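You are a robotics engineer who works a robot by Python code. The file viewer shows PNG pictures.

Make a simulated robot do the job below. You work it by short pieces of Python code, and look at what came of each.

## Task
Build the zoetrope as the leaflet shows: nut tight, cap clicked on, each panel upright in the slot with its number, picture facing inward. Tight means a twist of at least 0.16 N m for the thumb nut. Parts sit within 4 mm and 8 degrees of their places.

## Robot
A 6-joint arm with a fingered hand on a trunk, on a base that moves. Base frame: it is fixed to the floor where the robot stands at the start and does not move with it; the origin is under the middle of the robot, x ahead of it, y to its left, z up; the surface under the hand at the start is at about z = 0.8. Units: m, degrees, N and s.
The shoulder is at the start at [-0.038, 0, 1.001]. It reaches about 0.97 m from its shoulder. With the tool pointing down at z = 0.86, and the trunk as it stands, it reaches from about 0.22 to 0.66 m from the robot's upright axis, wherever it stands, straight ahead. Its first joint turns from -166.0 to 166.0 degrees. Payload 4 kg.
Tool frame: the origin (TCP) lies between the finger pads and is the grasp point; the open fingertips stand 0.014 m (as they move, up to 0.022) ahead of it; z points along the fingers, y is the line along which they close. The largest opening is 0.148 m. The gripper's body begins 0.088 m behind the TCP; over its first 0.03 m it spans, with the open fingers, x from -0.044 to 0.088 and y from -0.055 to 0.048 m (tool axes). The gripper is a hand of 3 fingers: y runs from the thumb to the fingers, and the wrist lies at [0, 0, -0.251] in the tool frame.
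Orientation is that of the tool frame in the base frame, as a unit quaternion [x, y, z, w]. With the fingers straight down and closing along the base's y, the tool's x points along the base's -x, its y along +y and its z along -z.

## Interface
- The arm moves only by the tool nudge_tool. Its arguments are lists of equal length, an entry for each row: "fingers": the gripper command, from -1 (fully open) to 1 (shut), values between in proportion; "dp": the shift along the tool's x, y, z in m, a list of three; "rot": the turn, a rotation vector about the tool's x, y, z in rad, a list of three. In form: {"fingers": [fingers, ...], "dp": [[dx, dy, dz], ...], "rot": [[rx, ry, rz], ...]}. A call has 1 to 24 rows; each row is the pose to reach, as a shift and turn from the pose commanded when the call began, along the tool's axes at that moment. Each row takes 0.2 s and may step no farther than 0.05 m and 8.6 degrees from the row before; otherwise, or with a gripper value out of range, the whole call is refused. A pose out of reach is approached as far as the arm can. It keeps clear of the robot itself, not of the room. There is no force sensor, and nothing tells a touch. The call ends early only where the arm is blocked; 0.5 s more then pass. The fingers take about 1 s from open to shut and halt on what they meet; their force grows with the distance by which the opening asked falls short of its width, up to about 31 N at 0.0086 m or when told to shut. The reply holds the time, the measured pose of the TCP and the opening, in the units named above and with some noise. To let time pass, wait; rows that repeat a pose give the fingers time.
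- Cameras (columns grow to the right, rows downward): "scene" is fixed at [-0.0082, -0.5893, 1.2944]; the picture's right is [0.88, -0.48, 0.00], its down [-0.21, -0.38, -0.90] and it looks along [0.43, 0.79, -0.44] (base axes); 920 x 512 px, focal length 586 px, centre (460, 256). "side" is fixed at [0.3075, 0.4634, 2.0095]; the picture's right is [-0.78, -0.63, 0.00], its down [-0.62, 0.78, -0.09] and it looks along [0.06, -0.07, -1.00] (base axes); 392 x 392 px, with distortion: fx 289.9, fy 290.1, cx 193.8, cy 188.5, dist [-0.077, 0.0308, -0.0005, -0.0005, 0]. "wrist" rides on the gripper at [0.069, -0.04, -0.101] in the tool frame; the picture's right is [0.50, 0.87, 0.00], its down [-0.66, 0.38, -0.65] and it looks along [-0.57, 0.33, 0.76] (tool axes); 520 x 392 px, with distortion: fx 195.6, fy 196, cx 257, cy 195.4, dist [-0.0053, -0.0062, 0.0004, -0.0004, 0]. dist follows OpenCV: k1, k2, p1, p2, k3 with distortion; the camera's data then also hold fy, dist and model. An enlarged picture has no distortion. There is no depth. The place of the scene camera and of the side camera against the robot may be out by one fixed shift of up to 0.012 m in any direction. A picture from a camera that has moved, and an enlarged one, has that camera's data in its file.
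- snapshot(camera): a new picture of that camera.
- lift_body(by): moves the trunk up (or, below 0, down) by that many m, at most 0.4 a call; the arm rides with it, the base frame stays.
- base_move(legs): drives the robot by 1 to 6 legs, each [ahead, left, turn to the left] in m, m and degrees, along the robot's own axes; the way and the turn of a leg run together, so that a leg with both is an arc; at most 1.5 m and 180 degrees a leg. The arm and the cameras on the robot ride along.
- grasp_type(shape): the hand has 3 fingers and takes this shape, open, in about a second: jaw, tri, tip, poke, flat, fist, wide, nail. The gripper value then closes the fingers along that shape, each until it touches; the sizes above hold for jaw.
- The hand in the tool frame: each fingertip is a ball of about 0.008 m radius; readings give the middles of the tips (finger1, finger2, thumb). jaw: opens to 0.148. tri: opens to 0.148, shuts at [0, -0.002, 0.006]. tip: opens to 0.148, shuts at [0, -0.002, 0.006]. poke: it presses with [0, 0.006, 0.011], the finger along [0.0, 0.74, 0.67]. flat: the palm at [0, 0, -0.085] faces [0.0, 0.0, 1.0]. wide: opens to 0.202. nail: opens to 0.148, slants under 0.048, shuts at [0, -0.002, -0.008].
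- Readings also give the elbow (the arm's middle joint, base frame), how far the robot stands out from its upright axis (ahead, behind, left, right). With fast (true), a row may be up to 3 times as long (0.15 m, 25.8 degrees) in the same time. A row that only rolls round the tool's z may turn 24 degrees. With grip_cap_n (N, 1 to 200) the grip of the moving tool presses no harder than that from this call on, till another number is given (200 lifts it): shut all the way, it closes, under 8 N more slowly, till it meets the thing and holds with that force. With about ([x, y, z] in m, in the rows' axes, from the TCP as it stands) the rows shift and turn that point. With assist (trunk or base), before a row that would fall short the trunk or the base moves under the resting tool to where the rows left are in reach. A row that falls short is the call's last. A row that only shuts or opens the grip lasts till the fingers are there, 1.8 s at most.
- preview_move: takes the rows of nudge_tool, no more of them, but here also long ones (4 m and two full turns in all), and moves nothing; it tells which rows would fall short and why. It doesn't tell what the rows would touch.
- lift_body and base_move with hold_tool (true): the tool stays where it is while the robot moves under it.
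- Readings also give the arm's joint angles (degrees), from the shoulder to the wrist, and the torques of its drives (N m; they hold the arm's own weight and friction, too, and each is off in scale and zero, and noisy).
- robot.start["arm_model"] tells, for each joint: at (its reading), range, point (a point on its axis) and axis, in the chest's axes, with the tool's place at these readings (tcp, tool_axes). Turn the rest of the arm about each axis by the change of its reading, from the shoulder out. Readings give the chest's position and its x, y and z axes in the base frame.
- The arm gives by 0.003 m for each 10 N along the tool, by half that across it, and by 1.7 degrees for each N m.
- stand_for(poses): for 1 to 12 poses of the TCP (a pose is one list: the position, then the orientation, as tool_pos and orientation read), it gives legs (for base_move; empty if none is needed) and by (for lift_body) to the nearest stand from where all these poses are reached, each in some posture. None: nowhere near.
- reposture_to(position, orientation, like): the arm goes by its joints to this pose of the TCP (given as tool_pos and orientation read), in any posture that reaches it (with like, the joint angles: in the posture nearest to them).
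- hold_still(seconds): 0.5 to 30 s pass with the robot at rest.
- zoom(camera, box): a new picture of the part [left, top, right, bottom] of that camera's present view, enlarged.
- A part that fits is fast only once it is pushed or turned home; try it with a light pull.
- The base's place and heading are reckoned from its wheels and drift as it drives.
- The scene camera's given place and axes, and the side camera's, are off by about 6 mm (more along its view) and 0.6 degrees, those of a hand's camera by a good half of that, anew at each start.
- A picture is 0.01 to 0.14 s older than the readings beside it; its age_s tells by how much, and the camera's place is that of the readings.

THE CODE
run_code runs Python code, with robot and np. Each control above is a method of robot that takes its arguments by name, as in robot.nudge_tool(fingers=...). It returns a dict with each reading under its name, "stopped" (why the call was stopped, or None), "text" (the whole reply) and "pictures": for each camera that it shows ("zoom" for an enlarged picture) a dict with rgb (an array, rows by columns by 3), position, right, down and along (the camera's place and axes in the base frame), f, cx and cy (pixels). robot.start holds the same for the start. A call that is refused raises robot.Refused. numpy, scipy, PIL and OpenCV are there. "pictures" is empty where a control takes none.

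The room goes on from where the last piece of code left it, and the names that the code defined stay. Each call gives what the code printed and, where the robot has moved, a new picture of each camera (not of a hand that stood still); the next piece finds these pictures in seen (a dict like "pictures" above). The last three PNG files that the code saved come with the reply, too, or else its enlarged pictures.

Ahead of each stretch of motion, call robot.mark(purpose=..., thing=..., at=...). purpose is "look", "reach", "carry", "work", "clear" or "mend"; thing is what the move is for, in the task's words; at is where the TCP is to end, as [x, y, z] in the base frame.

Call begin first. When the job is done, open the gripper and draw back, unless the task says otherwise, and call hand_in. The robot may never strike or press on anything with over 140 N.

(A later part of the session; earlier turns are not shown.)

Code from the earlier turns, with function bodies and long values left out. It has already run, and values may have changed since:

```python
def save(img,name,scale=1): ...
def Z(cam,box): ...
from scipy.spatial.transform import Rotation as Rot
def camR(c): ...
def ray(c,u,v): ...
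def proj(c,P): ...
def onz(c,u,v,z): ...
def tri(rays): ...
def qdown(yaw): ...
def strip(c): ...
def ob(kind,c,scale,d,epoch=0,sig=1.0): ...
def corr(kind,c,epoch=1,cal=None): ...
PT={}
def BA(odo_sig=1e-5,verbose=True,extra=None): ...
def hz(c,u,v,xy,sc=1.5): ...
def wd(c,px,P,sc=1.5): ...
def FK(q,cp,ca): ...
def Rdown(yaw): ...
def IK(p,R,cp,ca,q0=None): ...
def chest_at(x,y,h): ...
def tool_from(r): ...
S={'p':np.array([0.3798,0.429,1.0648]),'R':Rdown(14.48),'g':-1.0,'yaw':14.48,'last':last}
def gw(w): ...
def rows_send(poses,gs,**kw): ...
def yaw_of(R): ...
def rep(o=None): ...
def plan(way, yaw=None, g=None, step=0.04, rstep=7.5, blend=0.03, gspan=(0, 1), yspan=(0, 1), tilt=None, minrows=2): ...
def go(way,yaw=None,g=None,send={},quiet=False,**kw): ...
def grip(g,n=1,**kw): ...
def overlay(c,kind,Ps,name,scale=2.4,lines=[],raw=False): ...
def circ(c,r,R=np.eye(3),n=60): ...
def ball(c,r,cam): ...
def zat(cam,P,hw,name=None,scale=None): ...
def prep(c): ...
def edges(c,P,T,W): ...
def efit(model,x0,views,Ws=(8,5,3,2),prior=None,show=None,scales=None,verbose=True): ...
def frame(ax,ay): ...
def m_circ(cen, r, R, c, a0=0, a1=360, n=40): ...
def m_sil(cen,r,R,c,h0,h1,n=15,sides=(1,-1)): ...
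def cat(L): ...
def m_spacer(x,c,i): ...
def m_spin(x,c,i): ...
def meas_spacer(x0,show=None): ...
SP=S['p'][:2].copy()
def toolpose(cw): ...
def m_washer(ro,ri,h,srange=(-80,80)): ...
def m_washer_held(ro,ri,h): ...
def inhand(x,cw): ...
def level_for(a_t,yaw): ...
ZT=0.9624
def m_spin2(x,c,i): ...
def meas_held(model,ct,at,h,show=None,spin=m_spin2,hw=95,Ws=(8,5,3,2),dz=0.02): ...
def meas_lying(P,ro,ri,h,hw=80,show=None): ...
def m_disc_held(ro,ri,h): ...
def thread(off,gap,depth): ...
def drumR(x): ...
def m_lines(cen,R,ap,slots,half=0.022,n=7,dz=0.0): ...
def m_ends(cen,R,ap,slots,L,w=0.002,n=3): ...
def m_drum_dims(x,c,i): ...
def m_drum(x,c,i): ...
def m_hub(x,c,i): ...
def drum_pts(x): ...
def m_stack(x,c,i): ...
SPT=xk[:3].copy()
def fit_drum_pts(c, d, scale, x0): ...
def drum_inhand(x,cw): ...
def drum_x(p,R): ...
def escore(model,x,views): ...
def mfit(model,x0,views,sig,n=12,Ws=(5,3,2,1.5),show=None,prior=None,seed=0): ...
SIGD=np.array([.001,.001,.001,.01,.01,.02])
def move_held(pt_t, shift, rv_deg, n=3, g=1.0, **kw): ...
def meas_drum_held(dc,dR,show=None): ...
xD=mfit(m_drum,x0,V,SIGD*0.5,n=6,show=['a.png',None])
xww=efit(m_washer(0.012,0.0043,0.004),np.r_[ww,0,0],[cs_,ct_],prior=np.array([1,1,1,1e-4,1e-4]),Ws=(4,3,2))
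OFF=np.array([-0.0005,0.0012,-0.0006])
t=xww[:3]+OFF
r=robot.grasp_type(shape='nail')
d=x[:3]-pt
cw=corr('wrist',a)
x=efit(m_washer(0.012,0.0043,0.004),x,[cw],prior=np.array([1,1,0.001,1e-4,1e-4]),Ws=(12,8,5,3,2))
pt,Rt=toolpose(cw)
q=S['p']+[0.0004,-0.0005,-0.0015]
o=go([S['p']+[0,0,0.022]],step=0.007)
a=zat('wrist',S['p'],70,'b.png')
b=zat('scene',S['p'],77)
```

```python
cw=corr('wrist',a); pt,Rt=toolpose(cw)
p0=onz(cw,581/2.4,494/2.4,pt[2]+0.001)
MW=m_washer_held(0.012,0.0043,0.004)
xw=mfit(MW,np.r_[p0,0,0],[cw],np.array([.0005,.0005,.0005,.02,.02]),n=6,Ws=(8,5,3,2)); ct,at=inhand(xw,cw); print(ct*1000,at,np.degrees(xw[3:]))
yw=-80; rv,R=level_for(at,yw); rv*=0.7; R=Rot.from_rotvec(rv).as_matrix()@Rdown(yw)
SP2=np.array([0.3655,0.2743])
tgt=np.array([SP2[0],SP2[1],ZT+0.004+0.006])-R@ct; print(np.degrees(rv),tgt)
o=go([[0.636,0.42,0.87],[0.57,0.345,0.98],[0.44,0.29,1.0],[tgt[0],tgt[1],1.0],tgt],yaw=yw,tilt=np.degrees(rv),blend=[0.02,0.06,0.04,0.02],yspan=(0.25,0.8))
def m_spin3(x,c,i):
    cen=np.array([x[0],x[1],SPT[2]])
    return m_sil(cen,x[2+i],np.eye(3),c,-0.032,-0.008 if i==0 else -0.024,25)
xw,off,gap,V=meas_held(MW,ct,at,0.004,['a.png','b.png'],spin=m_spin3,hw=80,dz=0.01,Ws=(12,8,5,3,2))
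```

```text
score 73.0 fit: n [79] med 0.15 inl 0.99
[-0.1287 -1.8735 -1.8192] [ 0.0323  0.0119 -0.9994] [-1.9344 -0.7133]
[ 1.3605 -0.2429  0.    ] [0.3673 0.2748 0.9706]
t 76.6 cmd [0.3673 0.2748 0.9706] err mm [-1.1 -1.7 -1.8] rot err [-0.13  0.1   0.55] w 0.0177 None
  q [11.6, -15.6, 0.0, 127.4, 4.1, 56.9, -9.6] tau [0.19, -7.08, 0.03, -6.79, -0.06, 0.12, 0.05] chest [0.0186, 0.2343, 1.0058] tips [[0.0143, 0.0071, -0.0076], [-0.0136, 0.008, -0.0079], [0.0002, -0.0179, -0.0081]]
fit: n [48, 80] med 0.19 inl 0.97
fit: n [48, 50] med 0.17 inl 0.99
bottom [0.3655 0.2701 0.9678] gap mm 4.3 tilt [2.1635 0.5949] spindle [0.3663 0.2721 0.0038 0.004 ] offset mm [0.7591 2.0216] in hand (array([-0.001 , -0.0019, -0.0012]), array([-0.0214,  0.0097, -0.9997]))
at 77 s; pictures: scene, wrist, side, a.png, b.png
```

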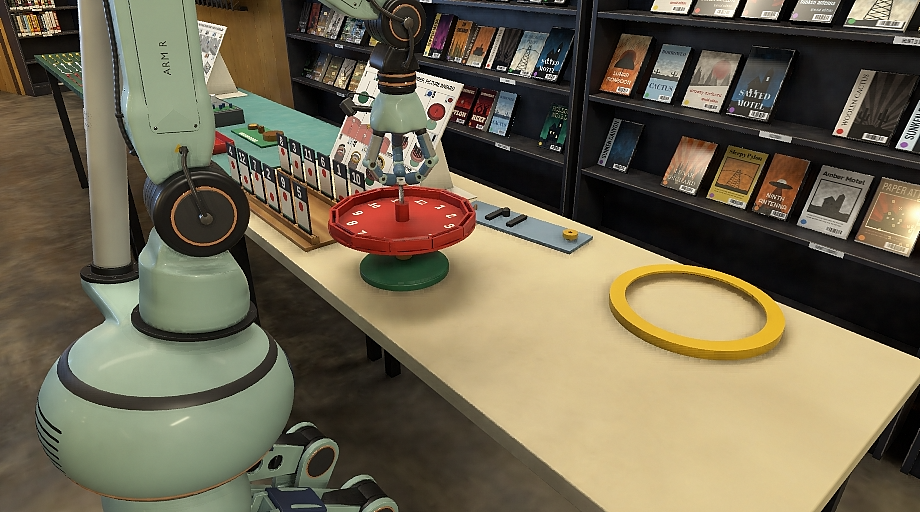

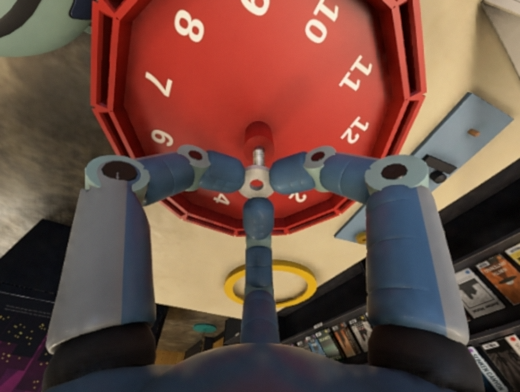

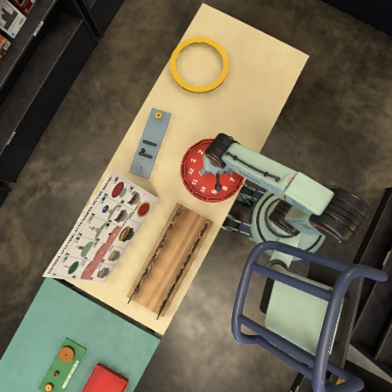

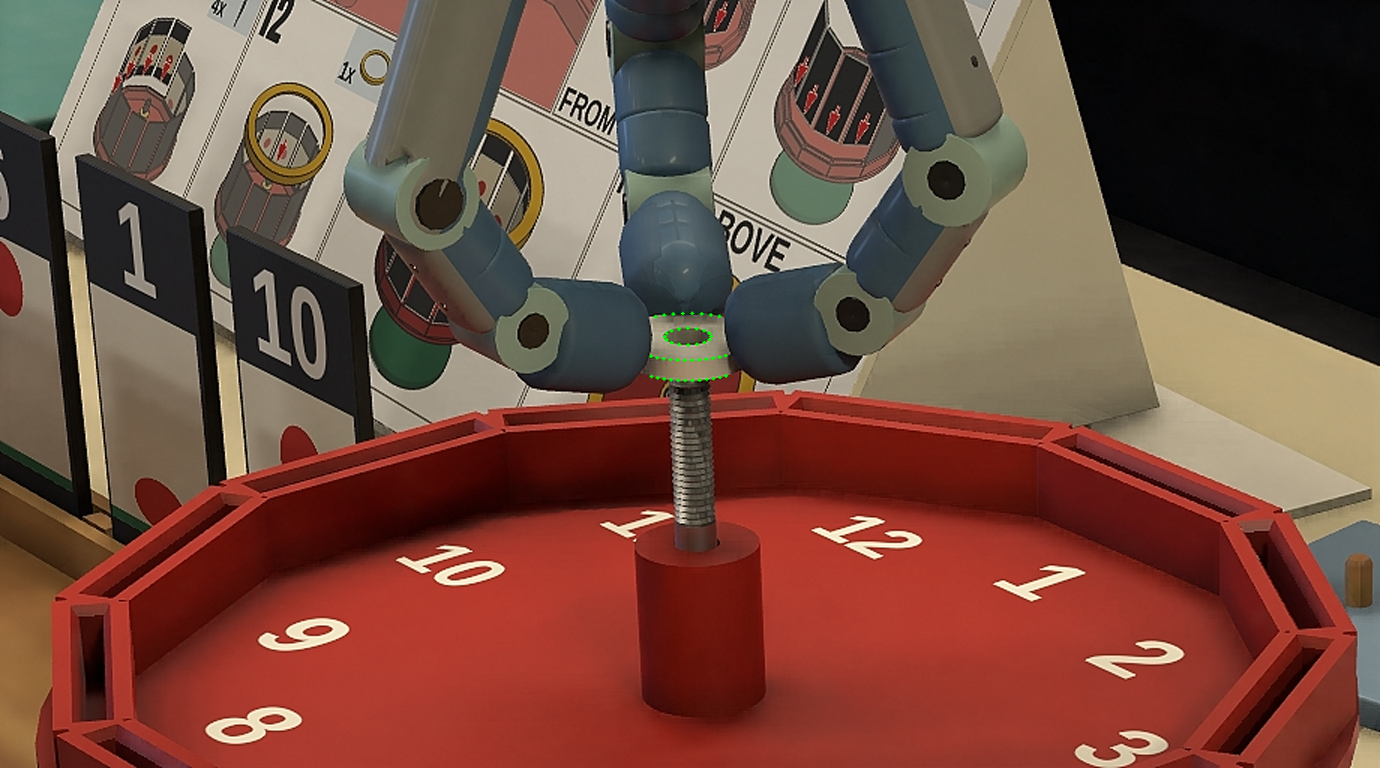

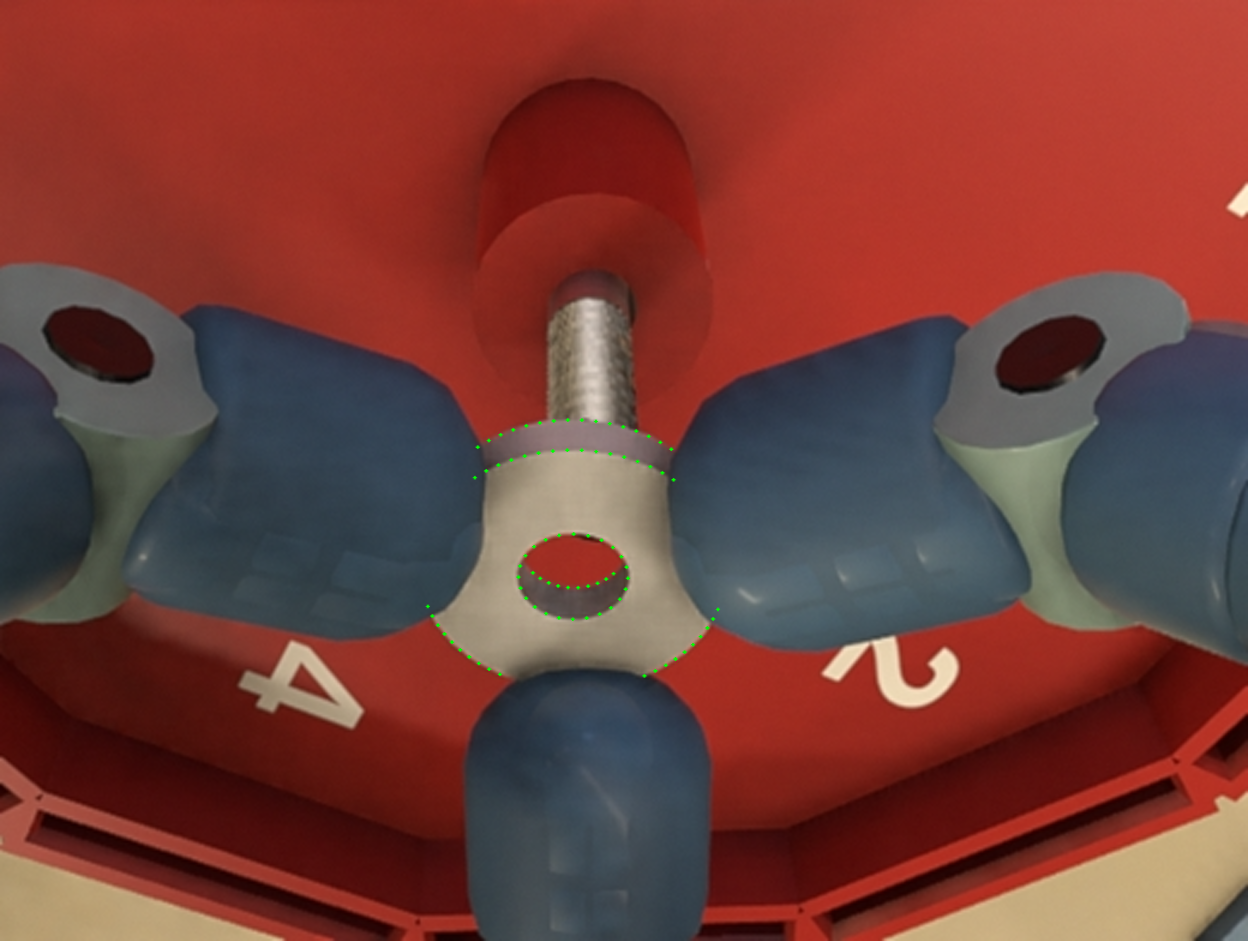

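```python
ct,at=inhand(xw,V[1])
o=thread(np.array([0.0005,0.0013]),gap,0.008)
xw,off,gap,V=meas_held(MW,ct,at,0.004,['a.png','b.png'],spin=m_spin3,hw=80,dz=0.01)
```

```text
t 77.8 cmd [0.3678 0.2761 0.9583] err mm [ 0.1 -0.6  0.2] rot err [-0.23  0.34  0.55] w 0.0176 None
  q [11.2, -14.4, 0.0, 128.6, 4.1, 54.7, -9.3] tau [0.12, -8.0, 0.03, -6.19, 0.03, -0.05, -0.04] chest [0.0188, 0.2343, 1.0058] tips [[0.0143, 0.0071, -0.0076], [-0.0136, 0.008, -0.0079], [0.0002, -0.0179, -0.0081]]
fit: n [42, 64] med 0.27 inl 0.82
fit: n [43, 23] med 0.25 inl 0.88
bottom [0.3659 0.2752 0.9553] gap mm -8.1 tilt [1.8242 1.8043] spindle [0.3668 0.2735 0.0039 0.0043] offset mm [ 0.9256 -1.6621] in hand (array([-0.0001, -0.0023, -0.0023]), array([-0.0152,  0.0292, -0.9995]))
at 78 s; pictures: scene, wrist, side, a.png, b.png
```

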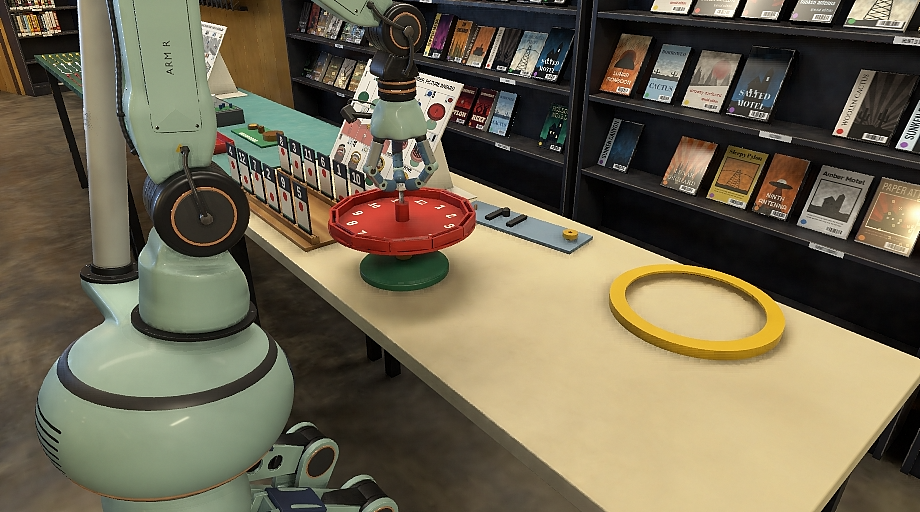

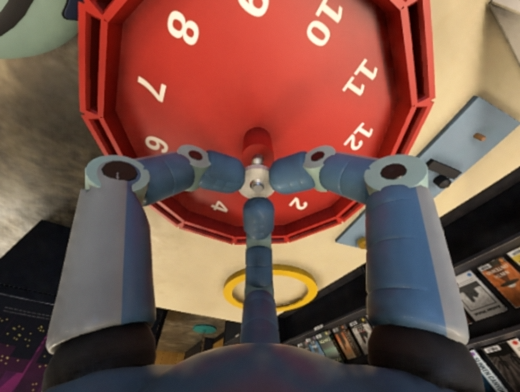

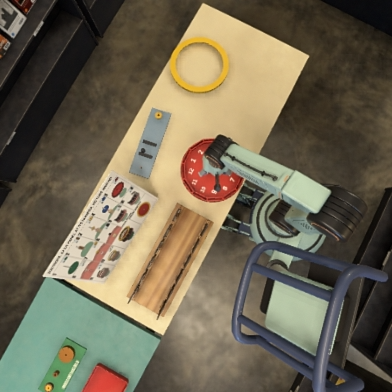

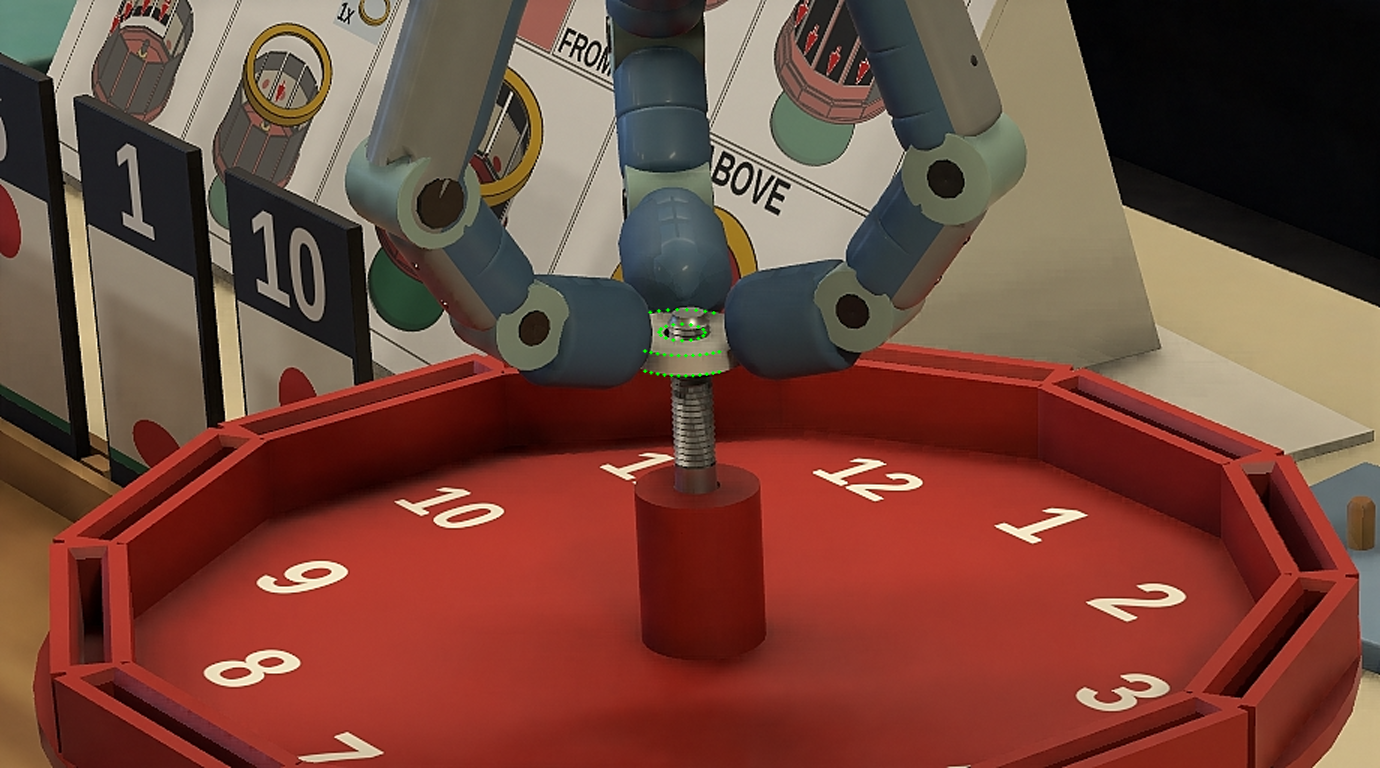

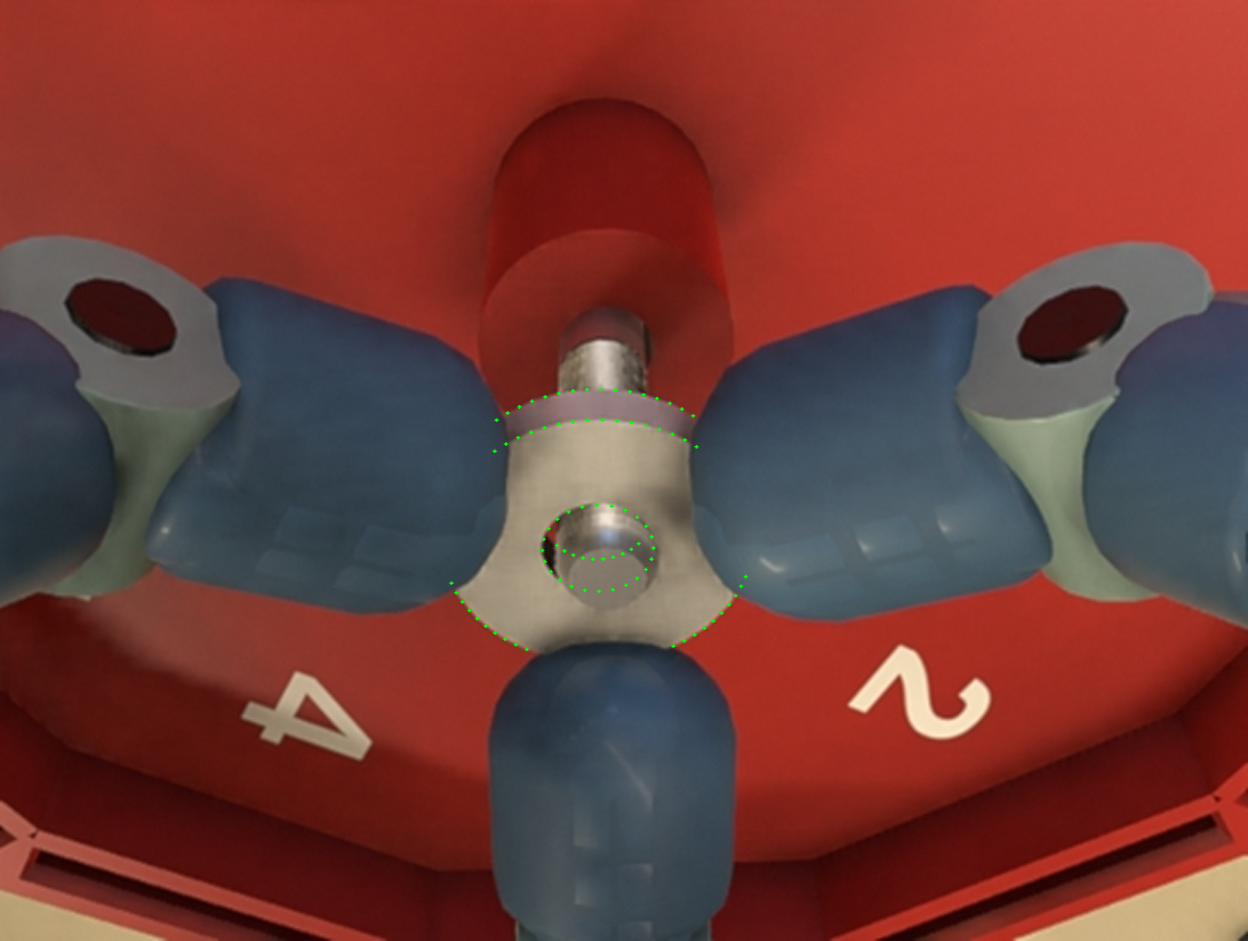

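```python
o=go([S['p']+[0.0004,0.0,-0.0255]],step=0.009)
robot.mark(purpose='clear',thing='white washer',at=[SP[0],SP[1],1.0])
r=robot.grasp_type(shape='jaw'); S['g']=-1.0; S['last']=r
zat('scene',[0.3666,0.273,0.935],77,'c.png')
nut=PT['nut']; s_=corr('scene',zat('scene',nut,77)); t_=corr('side',zat('side',nut,33))
def m_nut(x,c,i):
    R=frame(x[3],x[4]); cen=x[:3]
    return cat([m_circ(cen,0.0149,R,c,n=48),m_circ(cen,0.0043,R,c,n=20),m_circ(cen-R[:,2]*0.010,0.0149,R,c,-70,70,20)])
xn=efit(m_nut,np.r_[nut,0,0],[s_,t_],prior=np.array([1,1,1,1e-4,1e-4]),Ws=(6,4,3,2)); print(xn,nut)
t=xn[:3]+[-0.0005,0.0018,-0.0006]
robot.mark(purpose='reach',thing='thumb nut',at=[t[0],t[1],0.8225])
o=go([[SP[0],SP[1],1.02],[0.60,0.235,0.99],[t[0],t[1],0.90],[t[0],t[1],0.848]],yaw=-90,tilt=[0,0,0],g=gw(0.048),blend=[0.035,0.08,0.03],gspan=(0.3,0.8),yspan=(0.2,0.8))
a=zat('wrist',xn[:3]+[0,0,0.005],80); b=zat('scene',xn[:3]+[0,0,0.02],77,'b.png'); cw=corr('wrist',a)
x=mfit(m_nut,xn,[cw],np.array([.001,.001,0,0,0]),n=6,prior=np.array([1,1,0.0005,1e-4,1e-4]),Ws=(12,8,5,3,2),show=['a.png']); pt,Rt=toolpose(cw); d=x[:3]-pt; print(x,d*1000,(pt-S['p'])*1000)
```

```text
t 78.9 cmd [0.3682 0.2761 0.9328] err mm [-0.4  0.   2.7] rot err [-0.2   0.01  0.46] w 0.0184 None
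  q [10.9, -12.5, 0.0, 130.7, 4.2, 50.4, -9.4] tau [-0.27, -5.44, -0.13, -3.33, 0.03, 0.4, -0.1] chest [0.0183, 0.2342, 1.0059] tips [[0.0143, 0.0071, -0.0076], [-0.0147, 0.008, -0.0087], [0.0002, -0.0179, -0.0081]]
fit: n [78, 84] med 0.32 inl 0.88
[ 0.7     0.2179  0.8206 -0.      0.    ] [0.6996 0.2178 0.8208]
t 83.1 cmd [0.6995 0.2197 0.848 ] err mm [-1.5 -0.9  2.2] rot err [-0.08  0.08  0.4 ] w 0.0479 None
  q [17.4, 41.3, 0.0, 60.9, 3.6, 67.1, -4.4] tau [1.31, -23.91, -0.21, -7.23, 0.0, -0.05, -0.08] chest [0.0185, 0.2343, 1.0058] tips [[0.0244, 0.0139, 0.0049], [-0.0244, 0.0138, 0.0048], [0.0005, -0.0327, 0.0043]]
score 55.3 fit: n [79] med 0.39 inl 0.92
[ 0.7009  0.2175  0.8195 -0.      0.    ] [  1.3118   0.2931 -30.3417] [ 0.1202 -2.5101  1.8647]
at 83 s; pictures: scene, wrist, side, c.png, b.png, a.png
```

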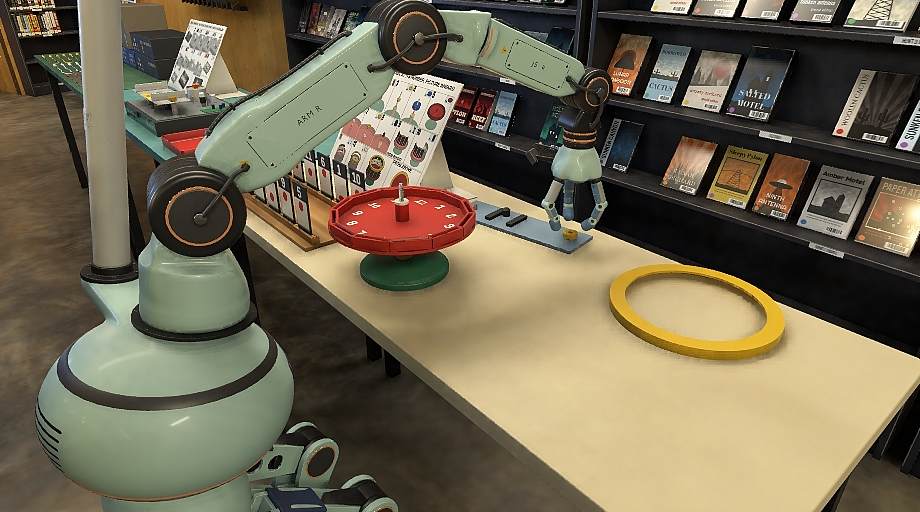

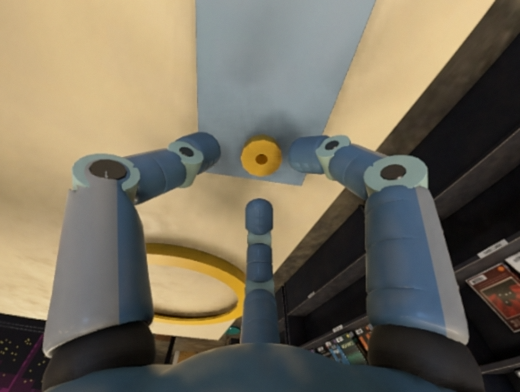

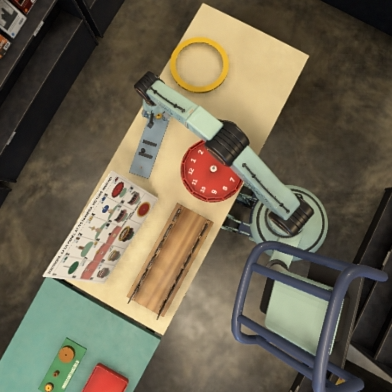

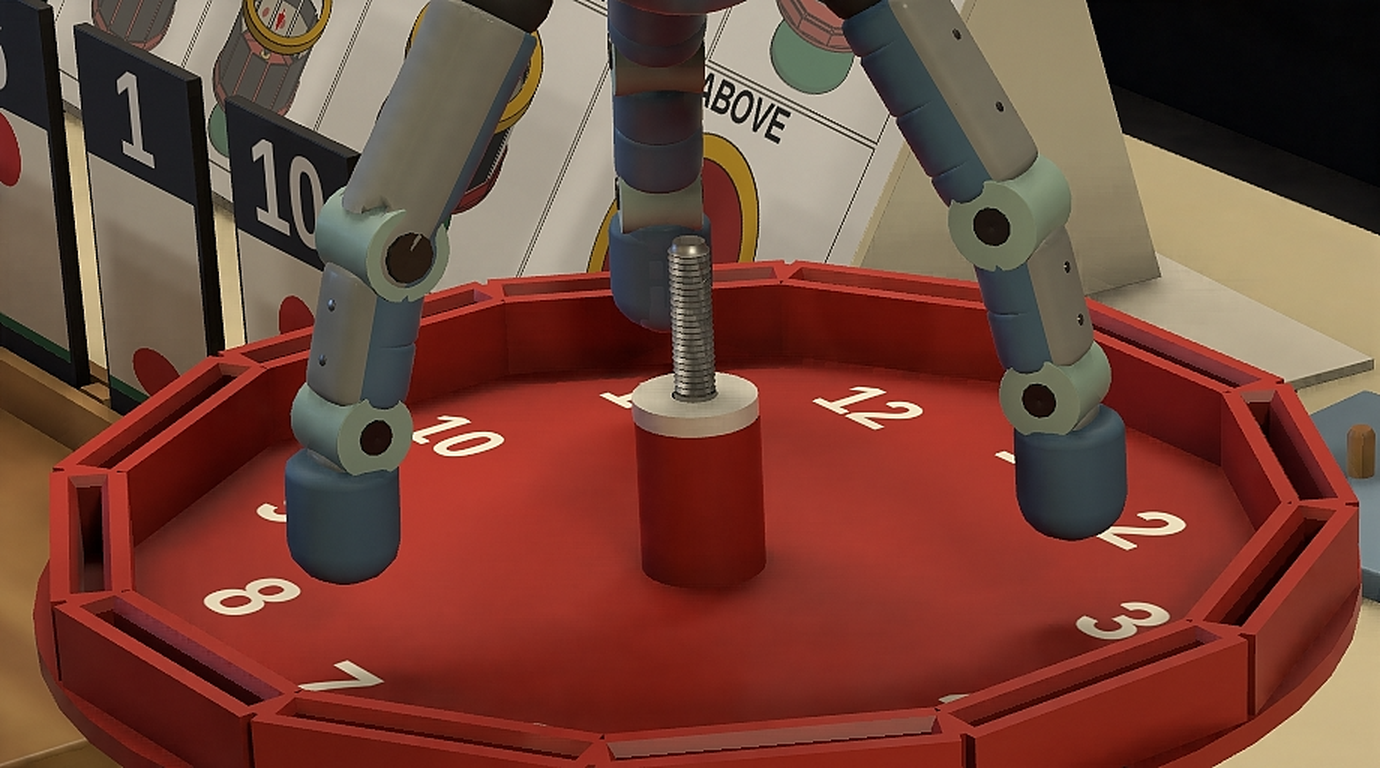

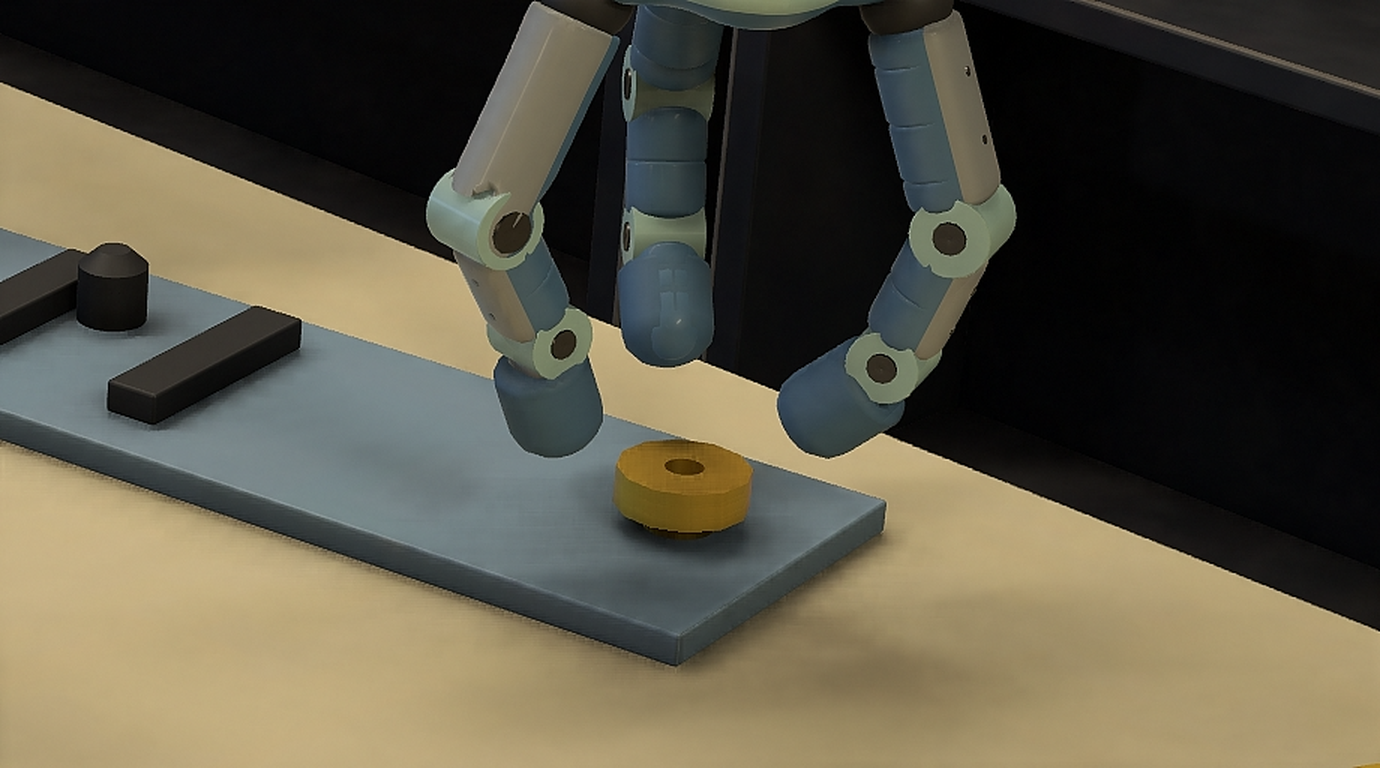

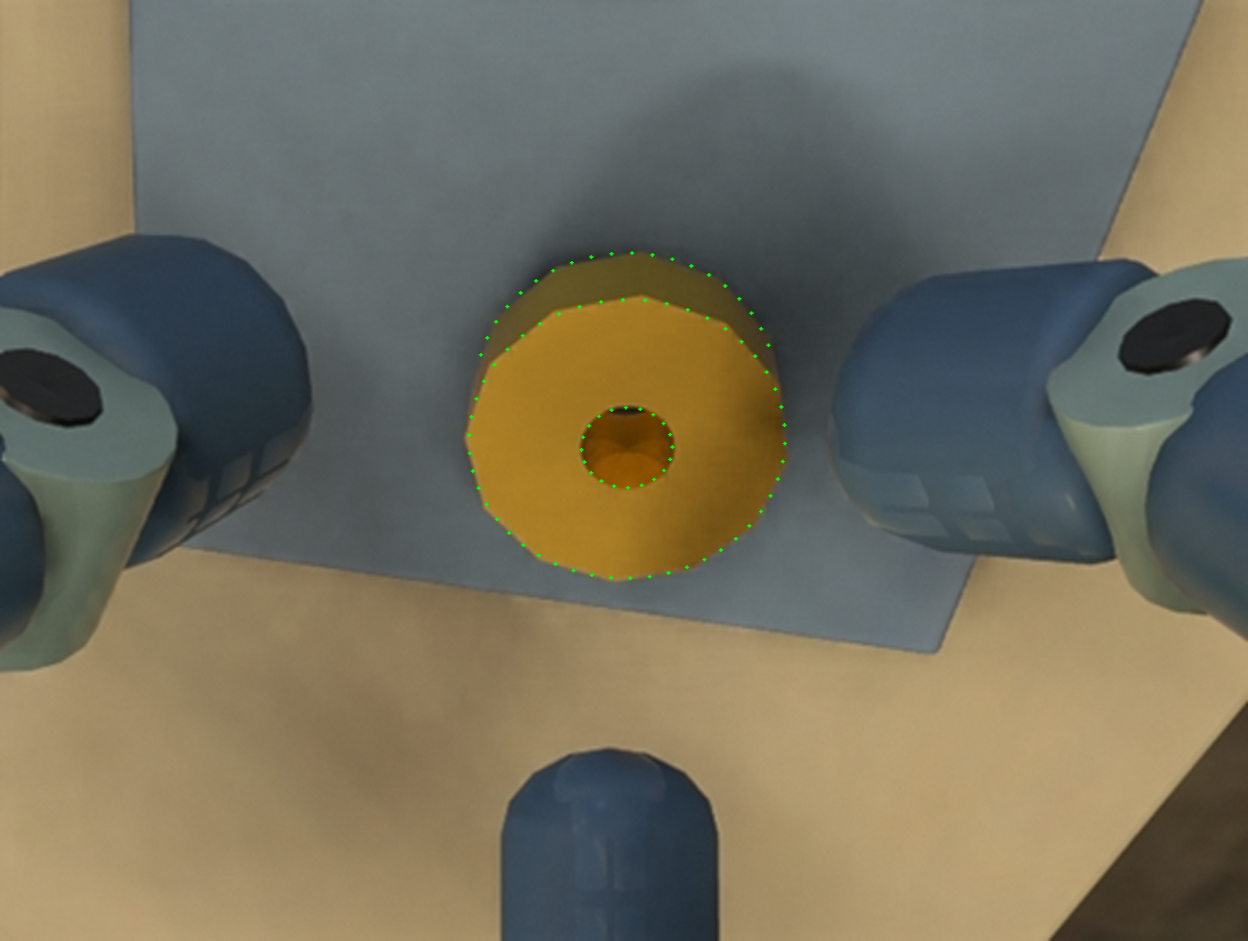

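```python
q=S['p']+[d[0]*0.8,d[1],0]
o=go([q+[0,0,-0.008],q+[0,0,-0.0272]],yaw=-79.5,g=gw(0.042),step=0.012,blend=0.004,yspan=(0,0.6))
o=grip(1.0,grip_cap_n=12)
robot.mark(purpose='carry',thing='thumb nut',at=[SP2[0],SP2[1],0.98])
o=go([[S['p'][0],S['p'][1],0.88],[0.56,0.245,1.0],[SP2[0],SP2[1],1.02],[SP2[0],SP2[1],ZT+0.016+0.006]],yaw=80,blend=[0.04,0.06,0.03],yspan=(0.03,0.92))
a=zat('wrist',S['p']-[0,0,0.015],80,'a.png'); b=zat('scene',S['p']-[0,0,0.015],77,'b.png')
```

```text
t 84.4 cmd [0.7006 0.22   0.8208] err mm [-0.6 -0.1  2.5] rot err [-0.01  0.16 -0.04] w 0.0412 None
  q [17.1, 43.2, 0.0, 61.9, 3.5, 64.3, -14.4] tau [1.15, -21.4, -0.15, -6.06, 0.02, -0.11, -0.02] chest [0.0183, 0.2343, 1.0059] tips [[0.0248, 0.0136, 0.0064], [-0.025, 0.0136, 0.0065], [0.0006, -0.0273, 0.0063]]
t 85.1 cmd [0.7006 0.22   0.8208] err mm [-0.8 -0.1  2.6] rot err [-0.01  0.16 -0.04] w 0.0273 None
  q [17.1, 43.2, 0.0, 61.9, 3.6, 64.3, -14.4] tau [0.8, -21.14, 0.05, -6.12, 0.01, -0.23, 0.04] chest [0.0183, 0.2343, 1.0058] tips [[0.0193, 0.0105, 0.0054], [-0.0197, 0.0105, 0.0057], [-0.0008, -0.0213, 0.0057]]
t 90.3 cmd [0.3655 0.2743 0.9844] err mm [-1.  -0.2  1.6] rot err [-0.1  -0.24  0.51] w 0.0249 None
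  q [10.4, -17.1, 0.0, 126.1, 2.3, 59.6, -167.3] tau [0.41, -7.16, -0.11, -7.21, 0.06, -0.06, -0.06] chest [0.0189, 0.2343, 1.0058] tips [[0.0169, 0.0104, 0.005], [-0.0173, 0.0097, 0.0048], [0.0006, -0.0178, 0.0053]]
at 90 s; pictures: scene, wrist, side, a.png, b.png
```

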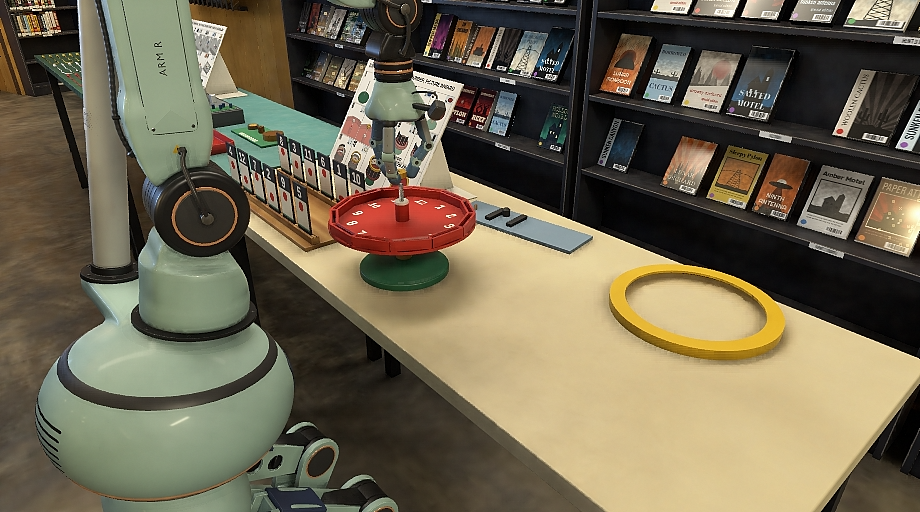

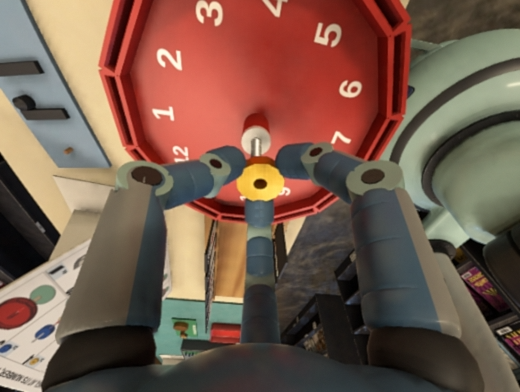

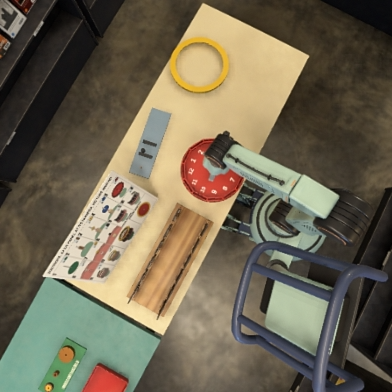

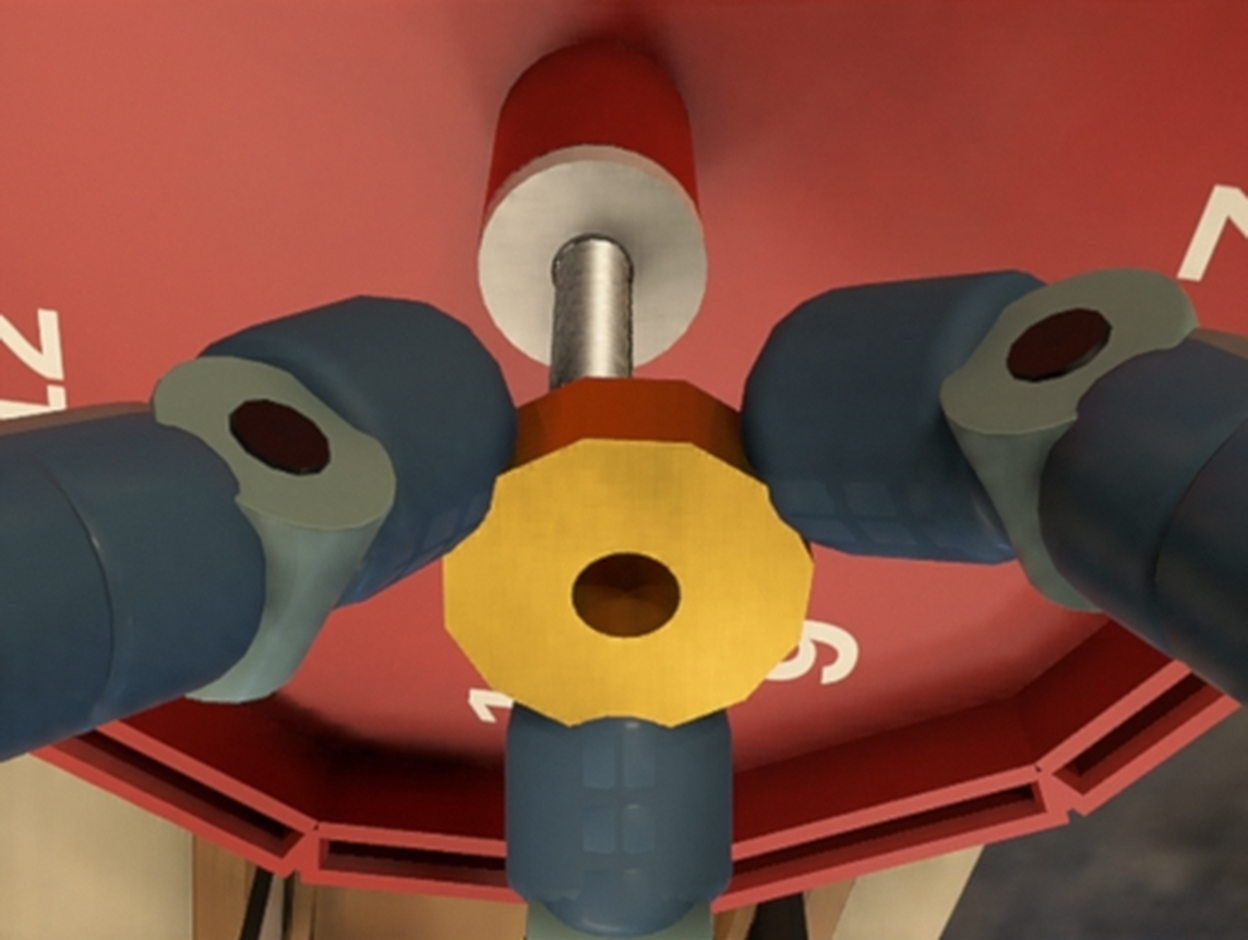

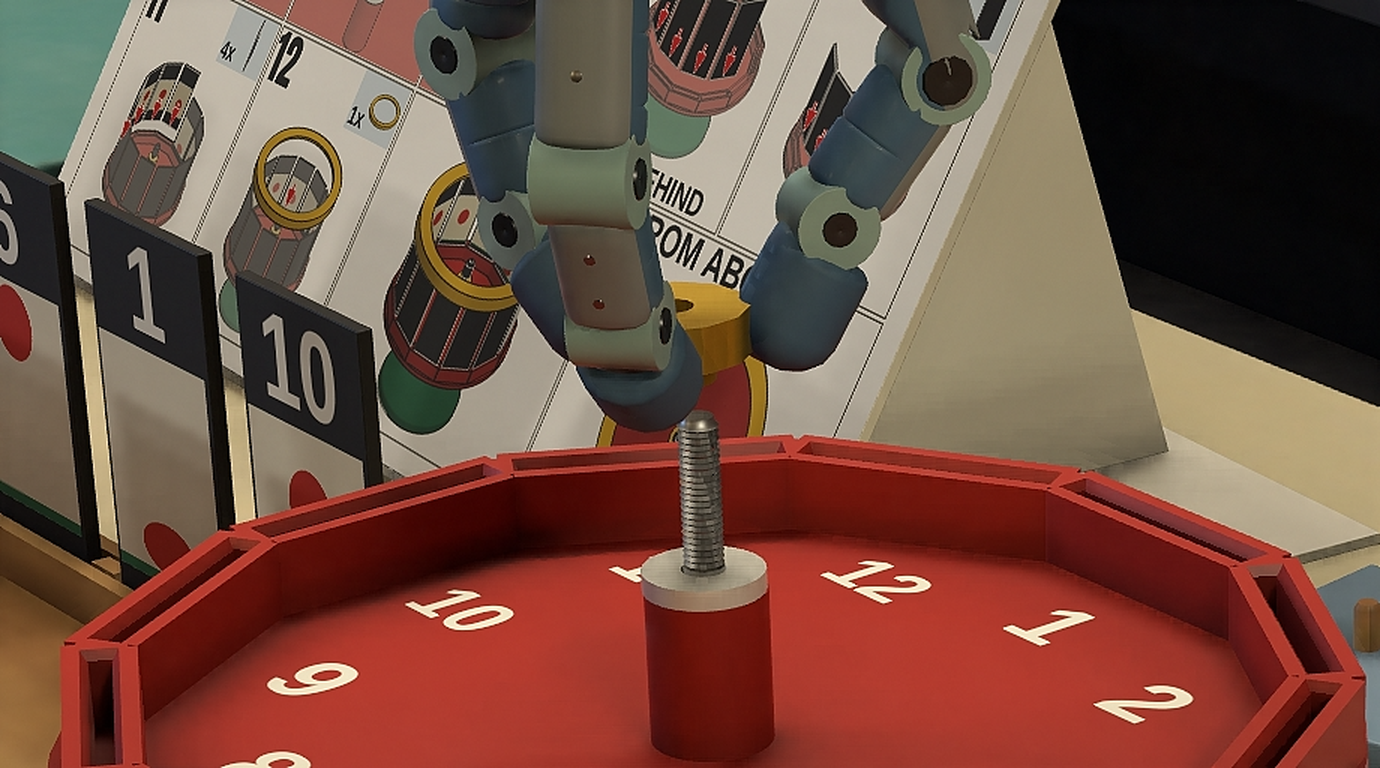

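```python
def m_gon(cen,R,r,ph,ks,n=3):
    P=[];T=[]
    for k in ks:
        a=ph+np.radians(30)*k; e=np.array([np.cos(a),np.sin(a),0]); t=np.array([-np.sin(a),np.cos(a),0])
        P.append(e*r+np.linspace(-0.0025,0.0025,n)[:,None]*t); T.append(np.tile(t,(n,1)))
    return cen+np.vstack(P)@R.T,np.vstack(T)@R.T
RN=0.0146
def m_nut12(x,c,i):   # x[5]: azimuth of a flat
    R=frame(x[3],x[4]); cen=x[:3]; d=c['position']-cen; az=np.arctan2(d[1],d[0])
    front=[k for k in range(12) if np.cos(x[5]+np.radians(30*k)-az)>np.cos(np.radians(40))] if not hasattr(m_nut12,'front') else m_nut12.front[i]
    return cat([m_gon(cen,R,RN,x[5],range(12)),m_circ(cen,0.0043,R,c,n=24),m_gon(cen-R[:,2]*0.010,R,RN,x[5],front)])
def set_front(x,V):
    m_nut12.front=[[k for k in range(12) if np.cos(x[5]+np.radians(30*k)-np.arctan2(*(c['position']-x[:3])[1::-1]))>np.cos(np.radians(40))] for c in V]
cw=corr('wrist',a); cs=corr('scene',b); pt,Rt=toolpose(cw)
x0=np.r_[onz(cw,626/2.4,595/2.4,pt[2]-0.002),0,0,np.radians(290)]; set_front(x0,[cw])
xn=mfit(m_nut12,x0,[cw],np.array([.0005,.0005,.0005,.02,.02,.03]),n=6,Ws=(8,5,3,2),show=['a.png']); print(xn,np.degrees(xn[3:]),inhand(xn,cw))
def m_top(x,c,i):  # white washer top centre x[:3], spindle axis x[3:5]
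    I=np.eye(3); cen=x[:3]
    return cat([m_circ(cen,0.012,I,c,-130,130,40),m_circ(cen-[0,0,0.004],0.012,I,c,-70,70,16),m_circ(cen-[0,0,0.034],0.012,I,c,-60,60,16),m_sil(np.r_[x[3:5],x[2]],0.0039,I,c,0.003,0.016,12)])
ww0=np.r_[SPT[:2],0.933,SPT[:2]]
xt=mfit(m_top,ww0,[cw],np.array([.001,.001,.0003,.001,.001]),n=6,Ws=(10,6,3,2),prior=np.array([1,1,.001,1,1]),show=['b.png']); print('wrist washer',xt)
wv=[corr('wrist',z) for z in [Z('wrist',[70,0,290,165]),Z('wrist',[230,0,450,165]),Z('wrist',[150,110,370,275])]]
xdw=mfit(m_drum,xD,wv,SIGD*0.6,Ws=(10,6,3,2),n=8); print('wrist drum',xdw,'fixed',xD)
bot=xn[:3]-frame(*xn[3:5])[:,2]*0.014
print('bottom',bot,'off via washer',(xt[:2]-bot[:2])*1000,'via drum',(xdw[:2]+(SPT[:2]-xD[:2])-bot[:2])*1000,'gap',(bot[2]-(xdw[2]+SPT[2]-xD[2]))*1000)
```

```text
score 45.9 fit: n [59] med 0.3 inl 0.93
[0.3646 0.2776 0.9827 0.0192 0.0036 5.0131] [  1.102    0.2046 287.2301] (array([-0.002 ,  0.0014,  0.0032]), array([ 0.0199, -0.0118, -0.9997]))
code22:45: RuntimeWarning: invalid value encountered in arccos
  d=R.T@(c['position']-cen); b=np.arctan2(d[1],d[0]); al=np.arccos(r/np.hypot(d[0],d[1])); P=[]
score 58.5 fit: n [70] med 0.18 inl 0.93
wrist washer [0.3692 0.2743 0.9327 0.3558 0.3061]
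score 254.3 fit: n [91, 92, 126] med 0.27 inl 0.95
wrist drum [ 0.3694  0.2743  0.9134 -0.0057 -0.0026  0.2076] fixed [ 0.3669  0.2733  0.9139 -0.0013  0.0017  0.2069]
bottom [0.3645 0.2779 0.9687] off via washer [ 4.657  -3.5118] via drum [ 4.5953 -3.7824] gap 5.327865361255735
at 90 s; pictures: a.png, b.png
```

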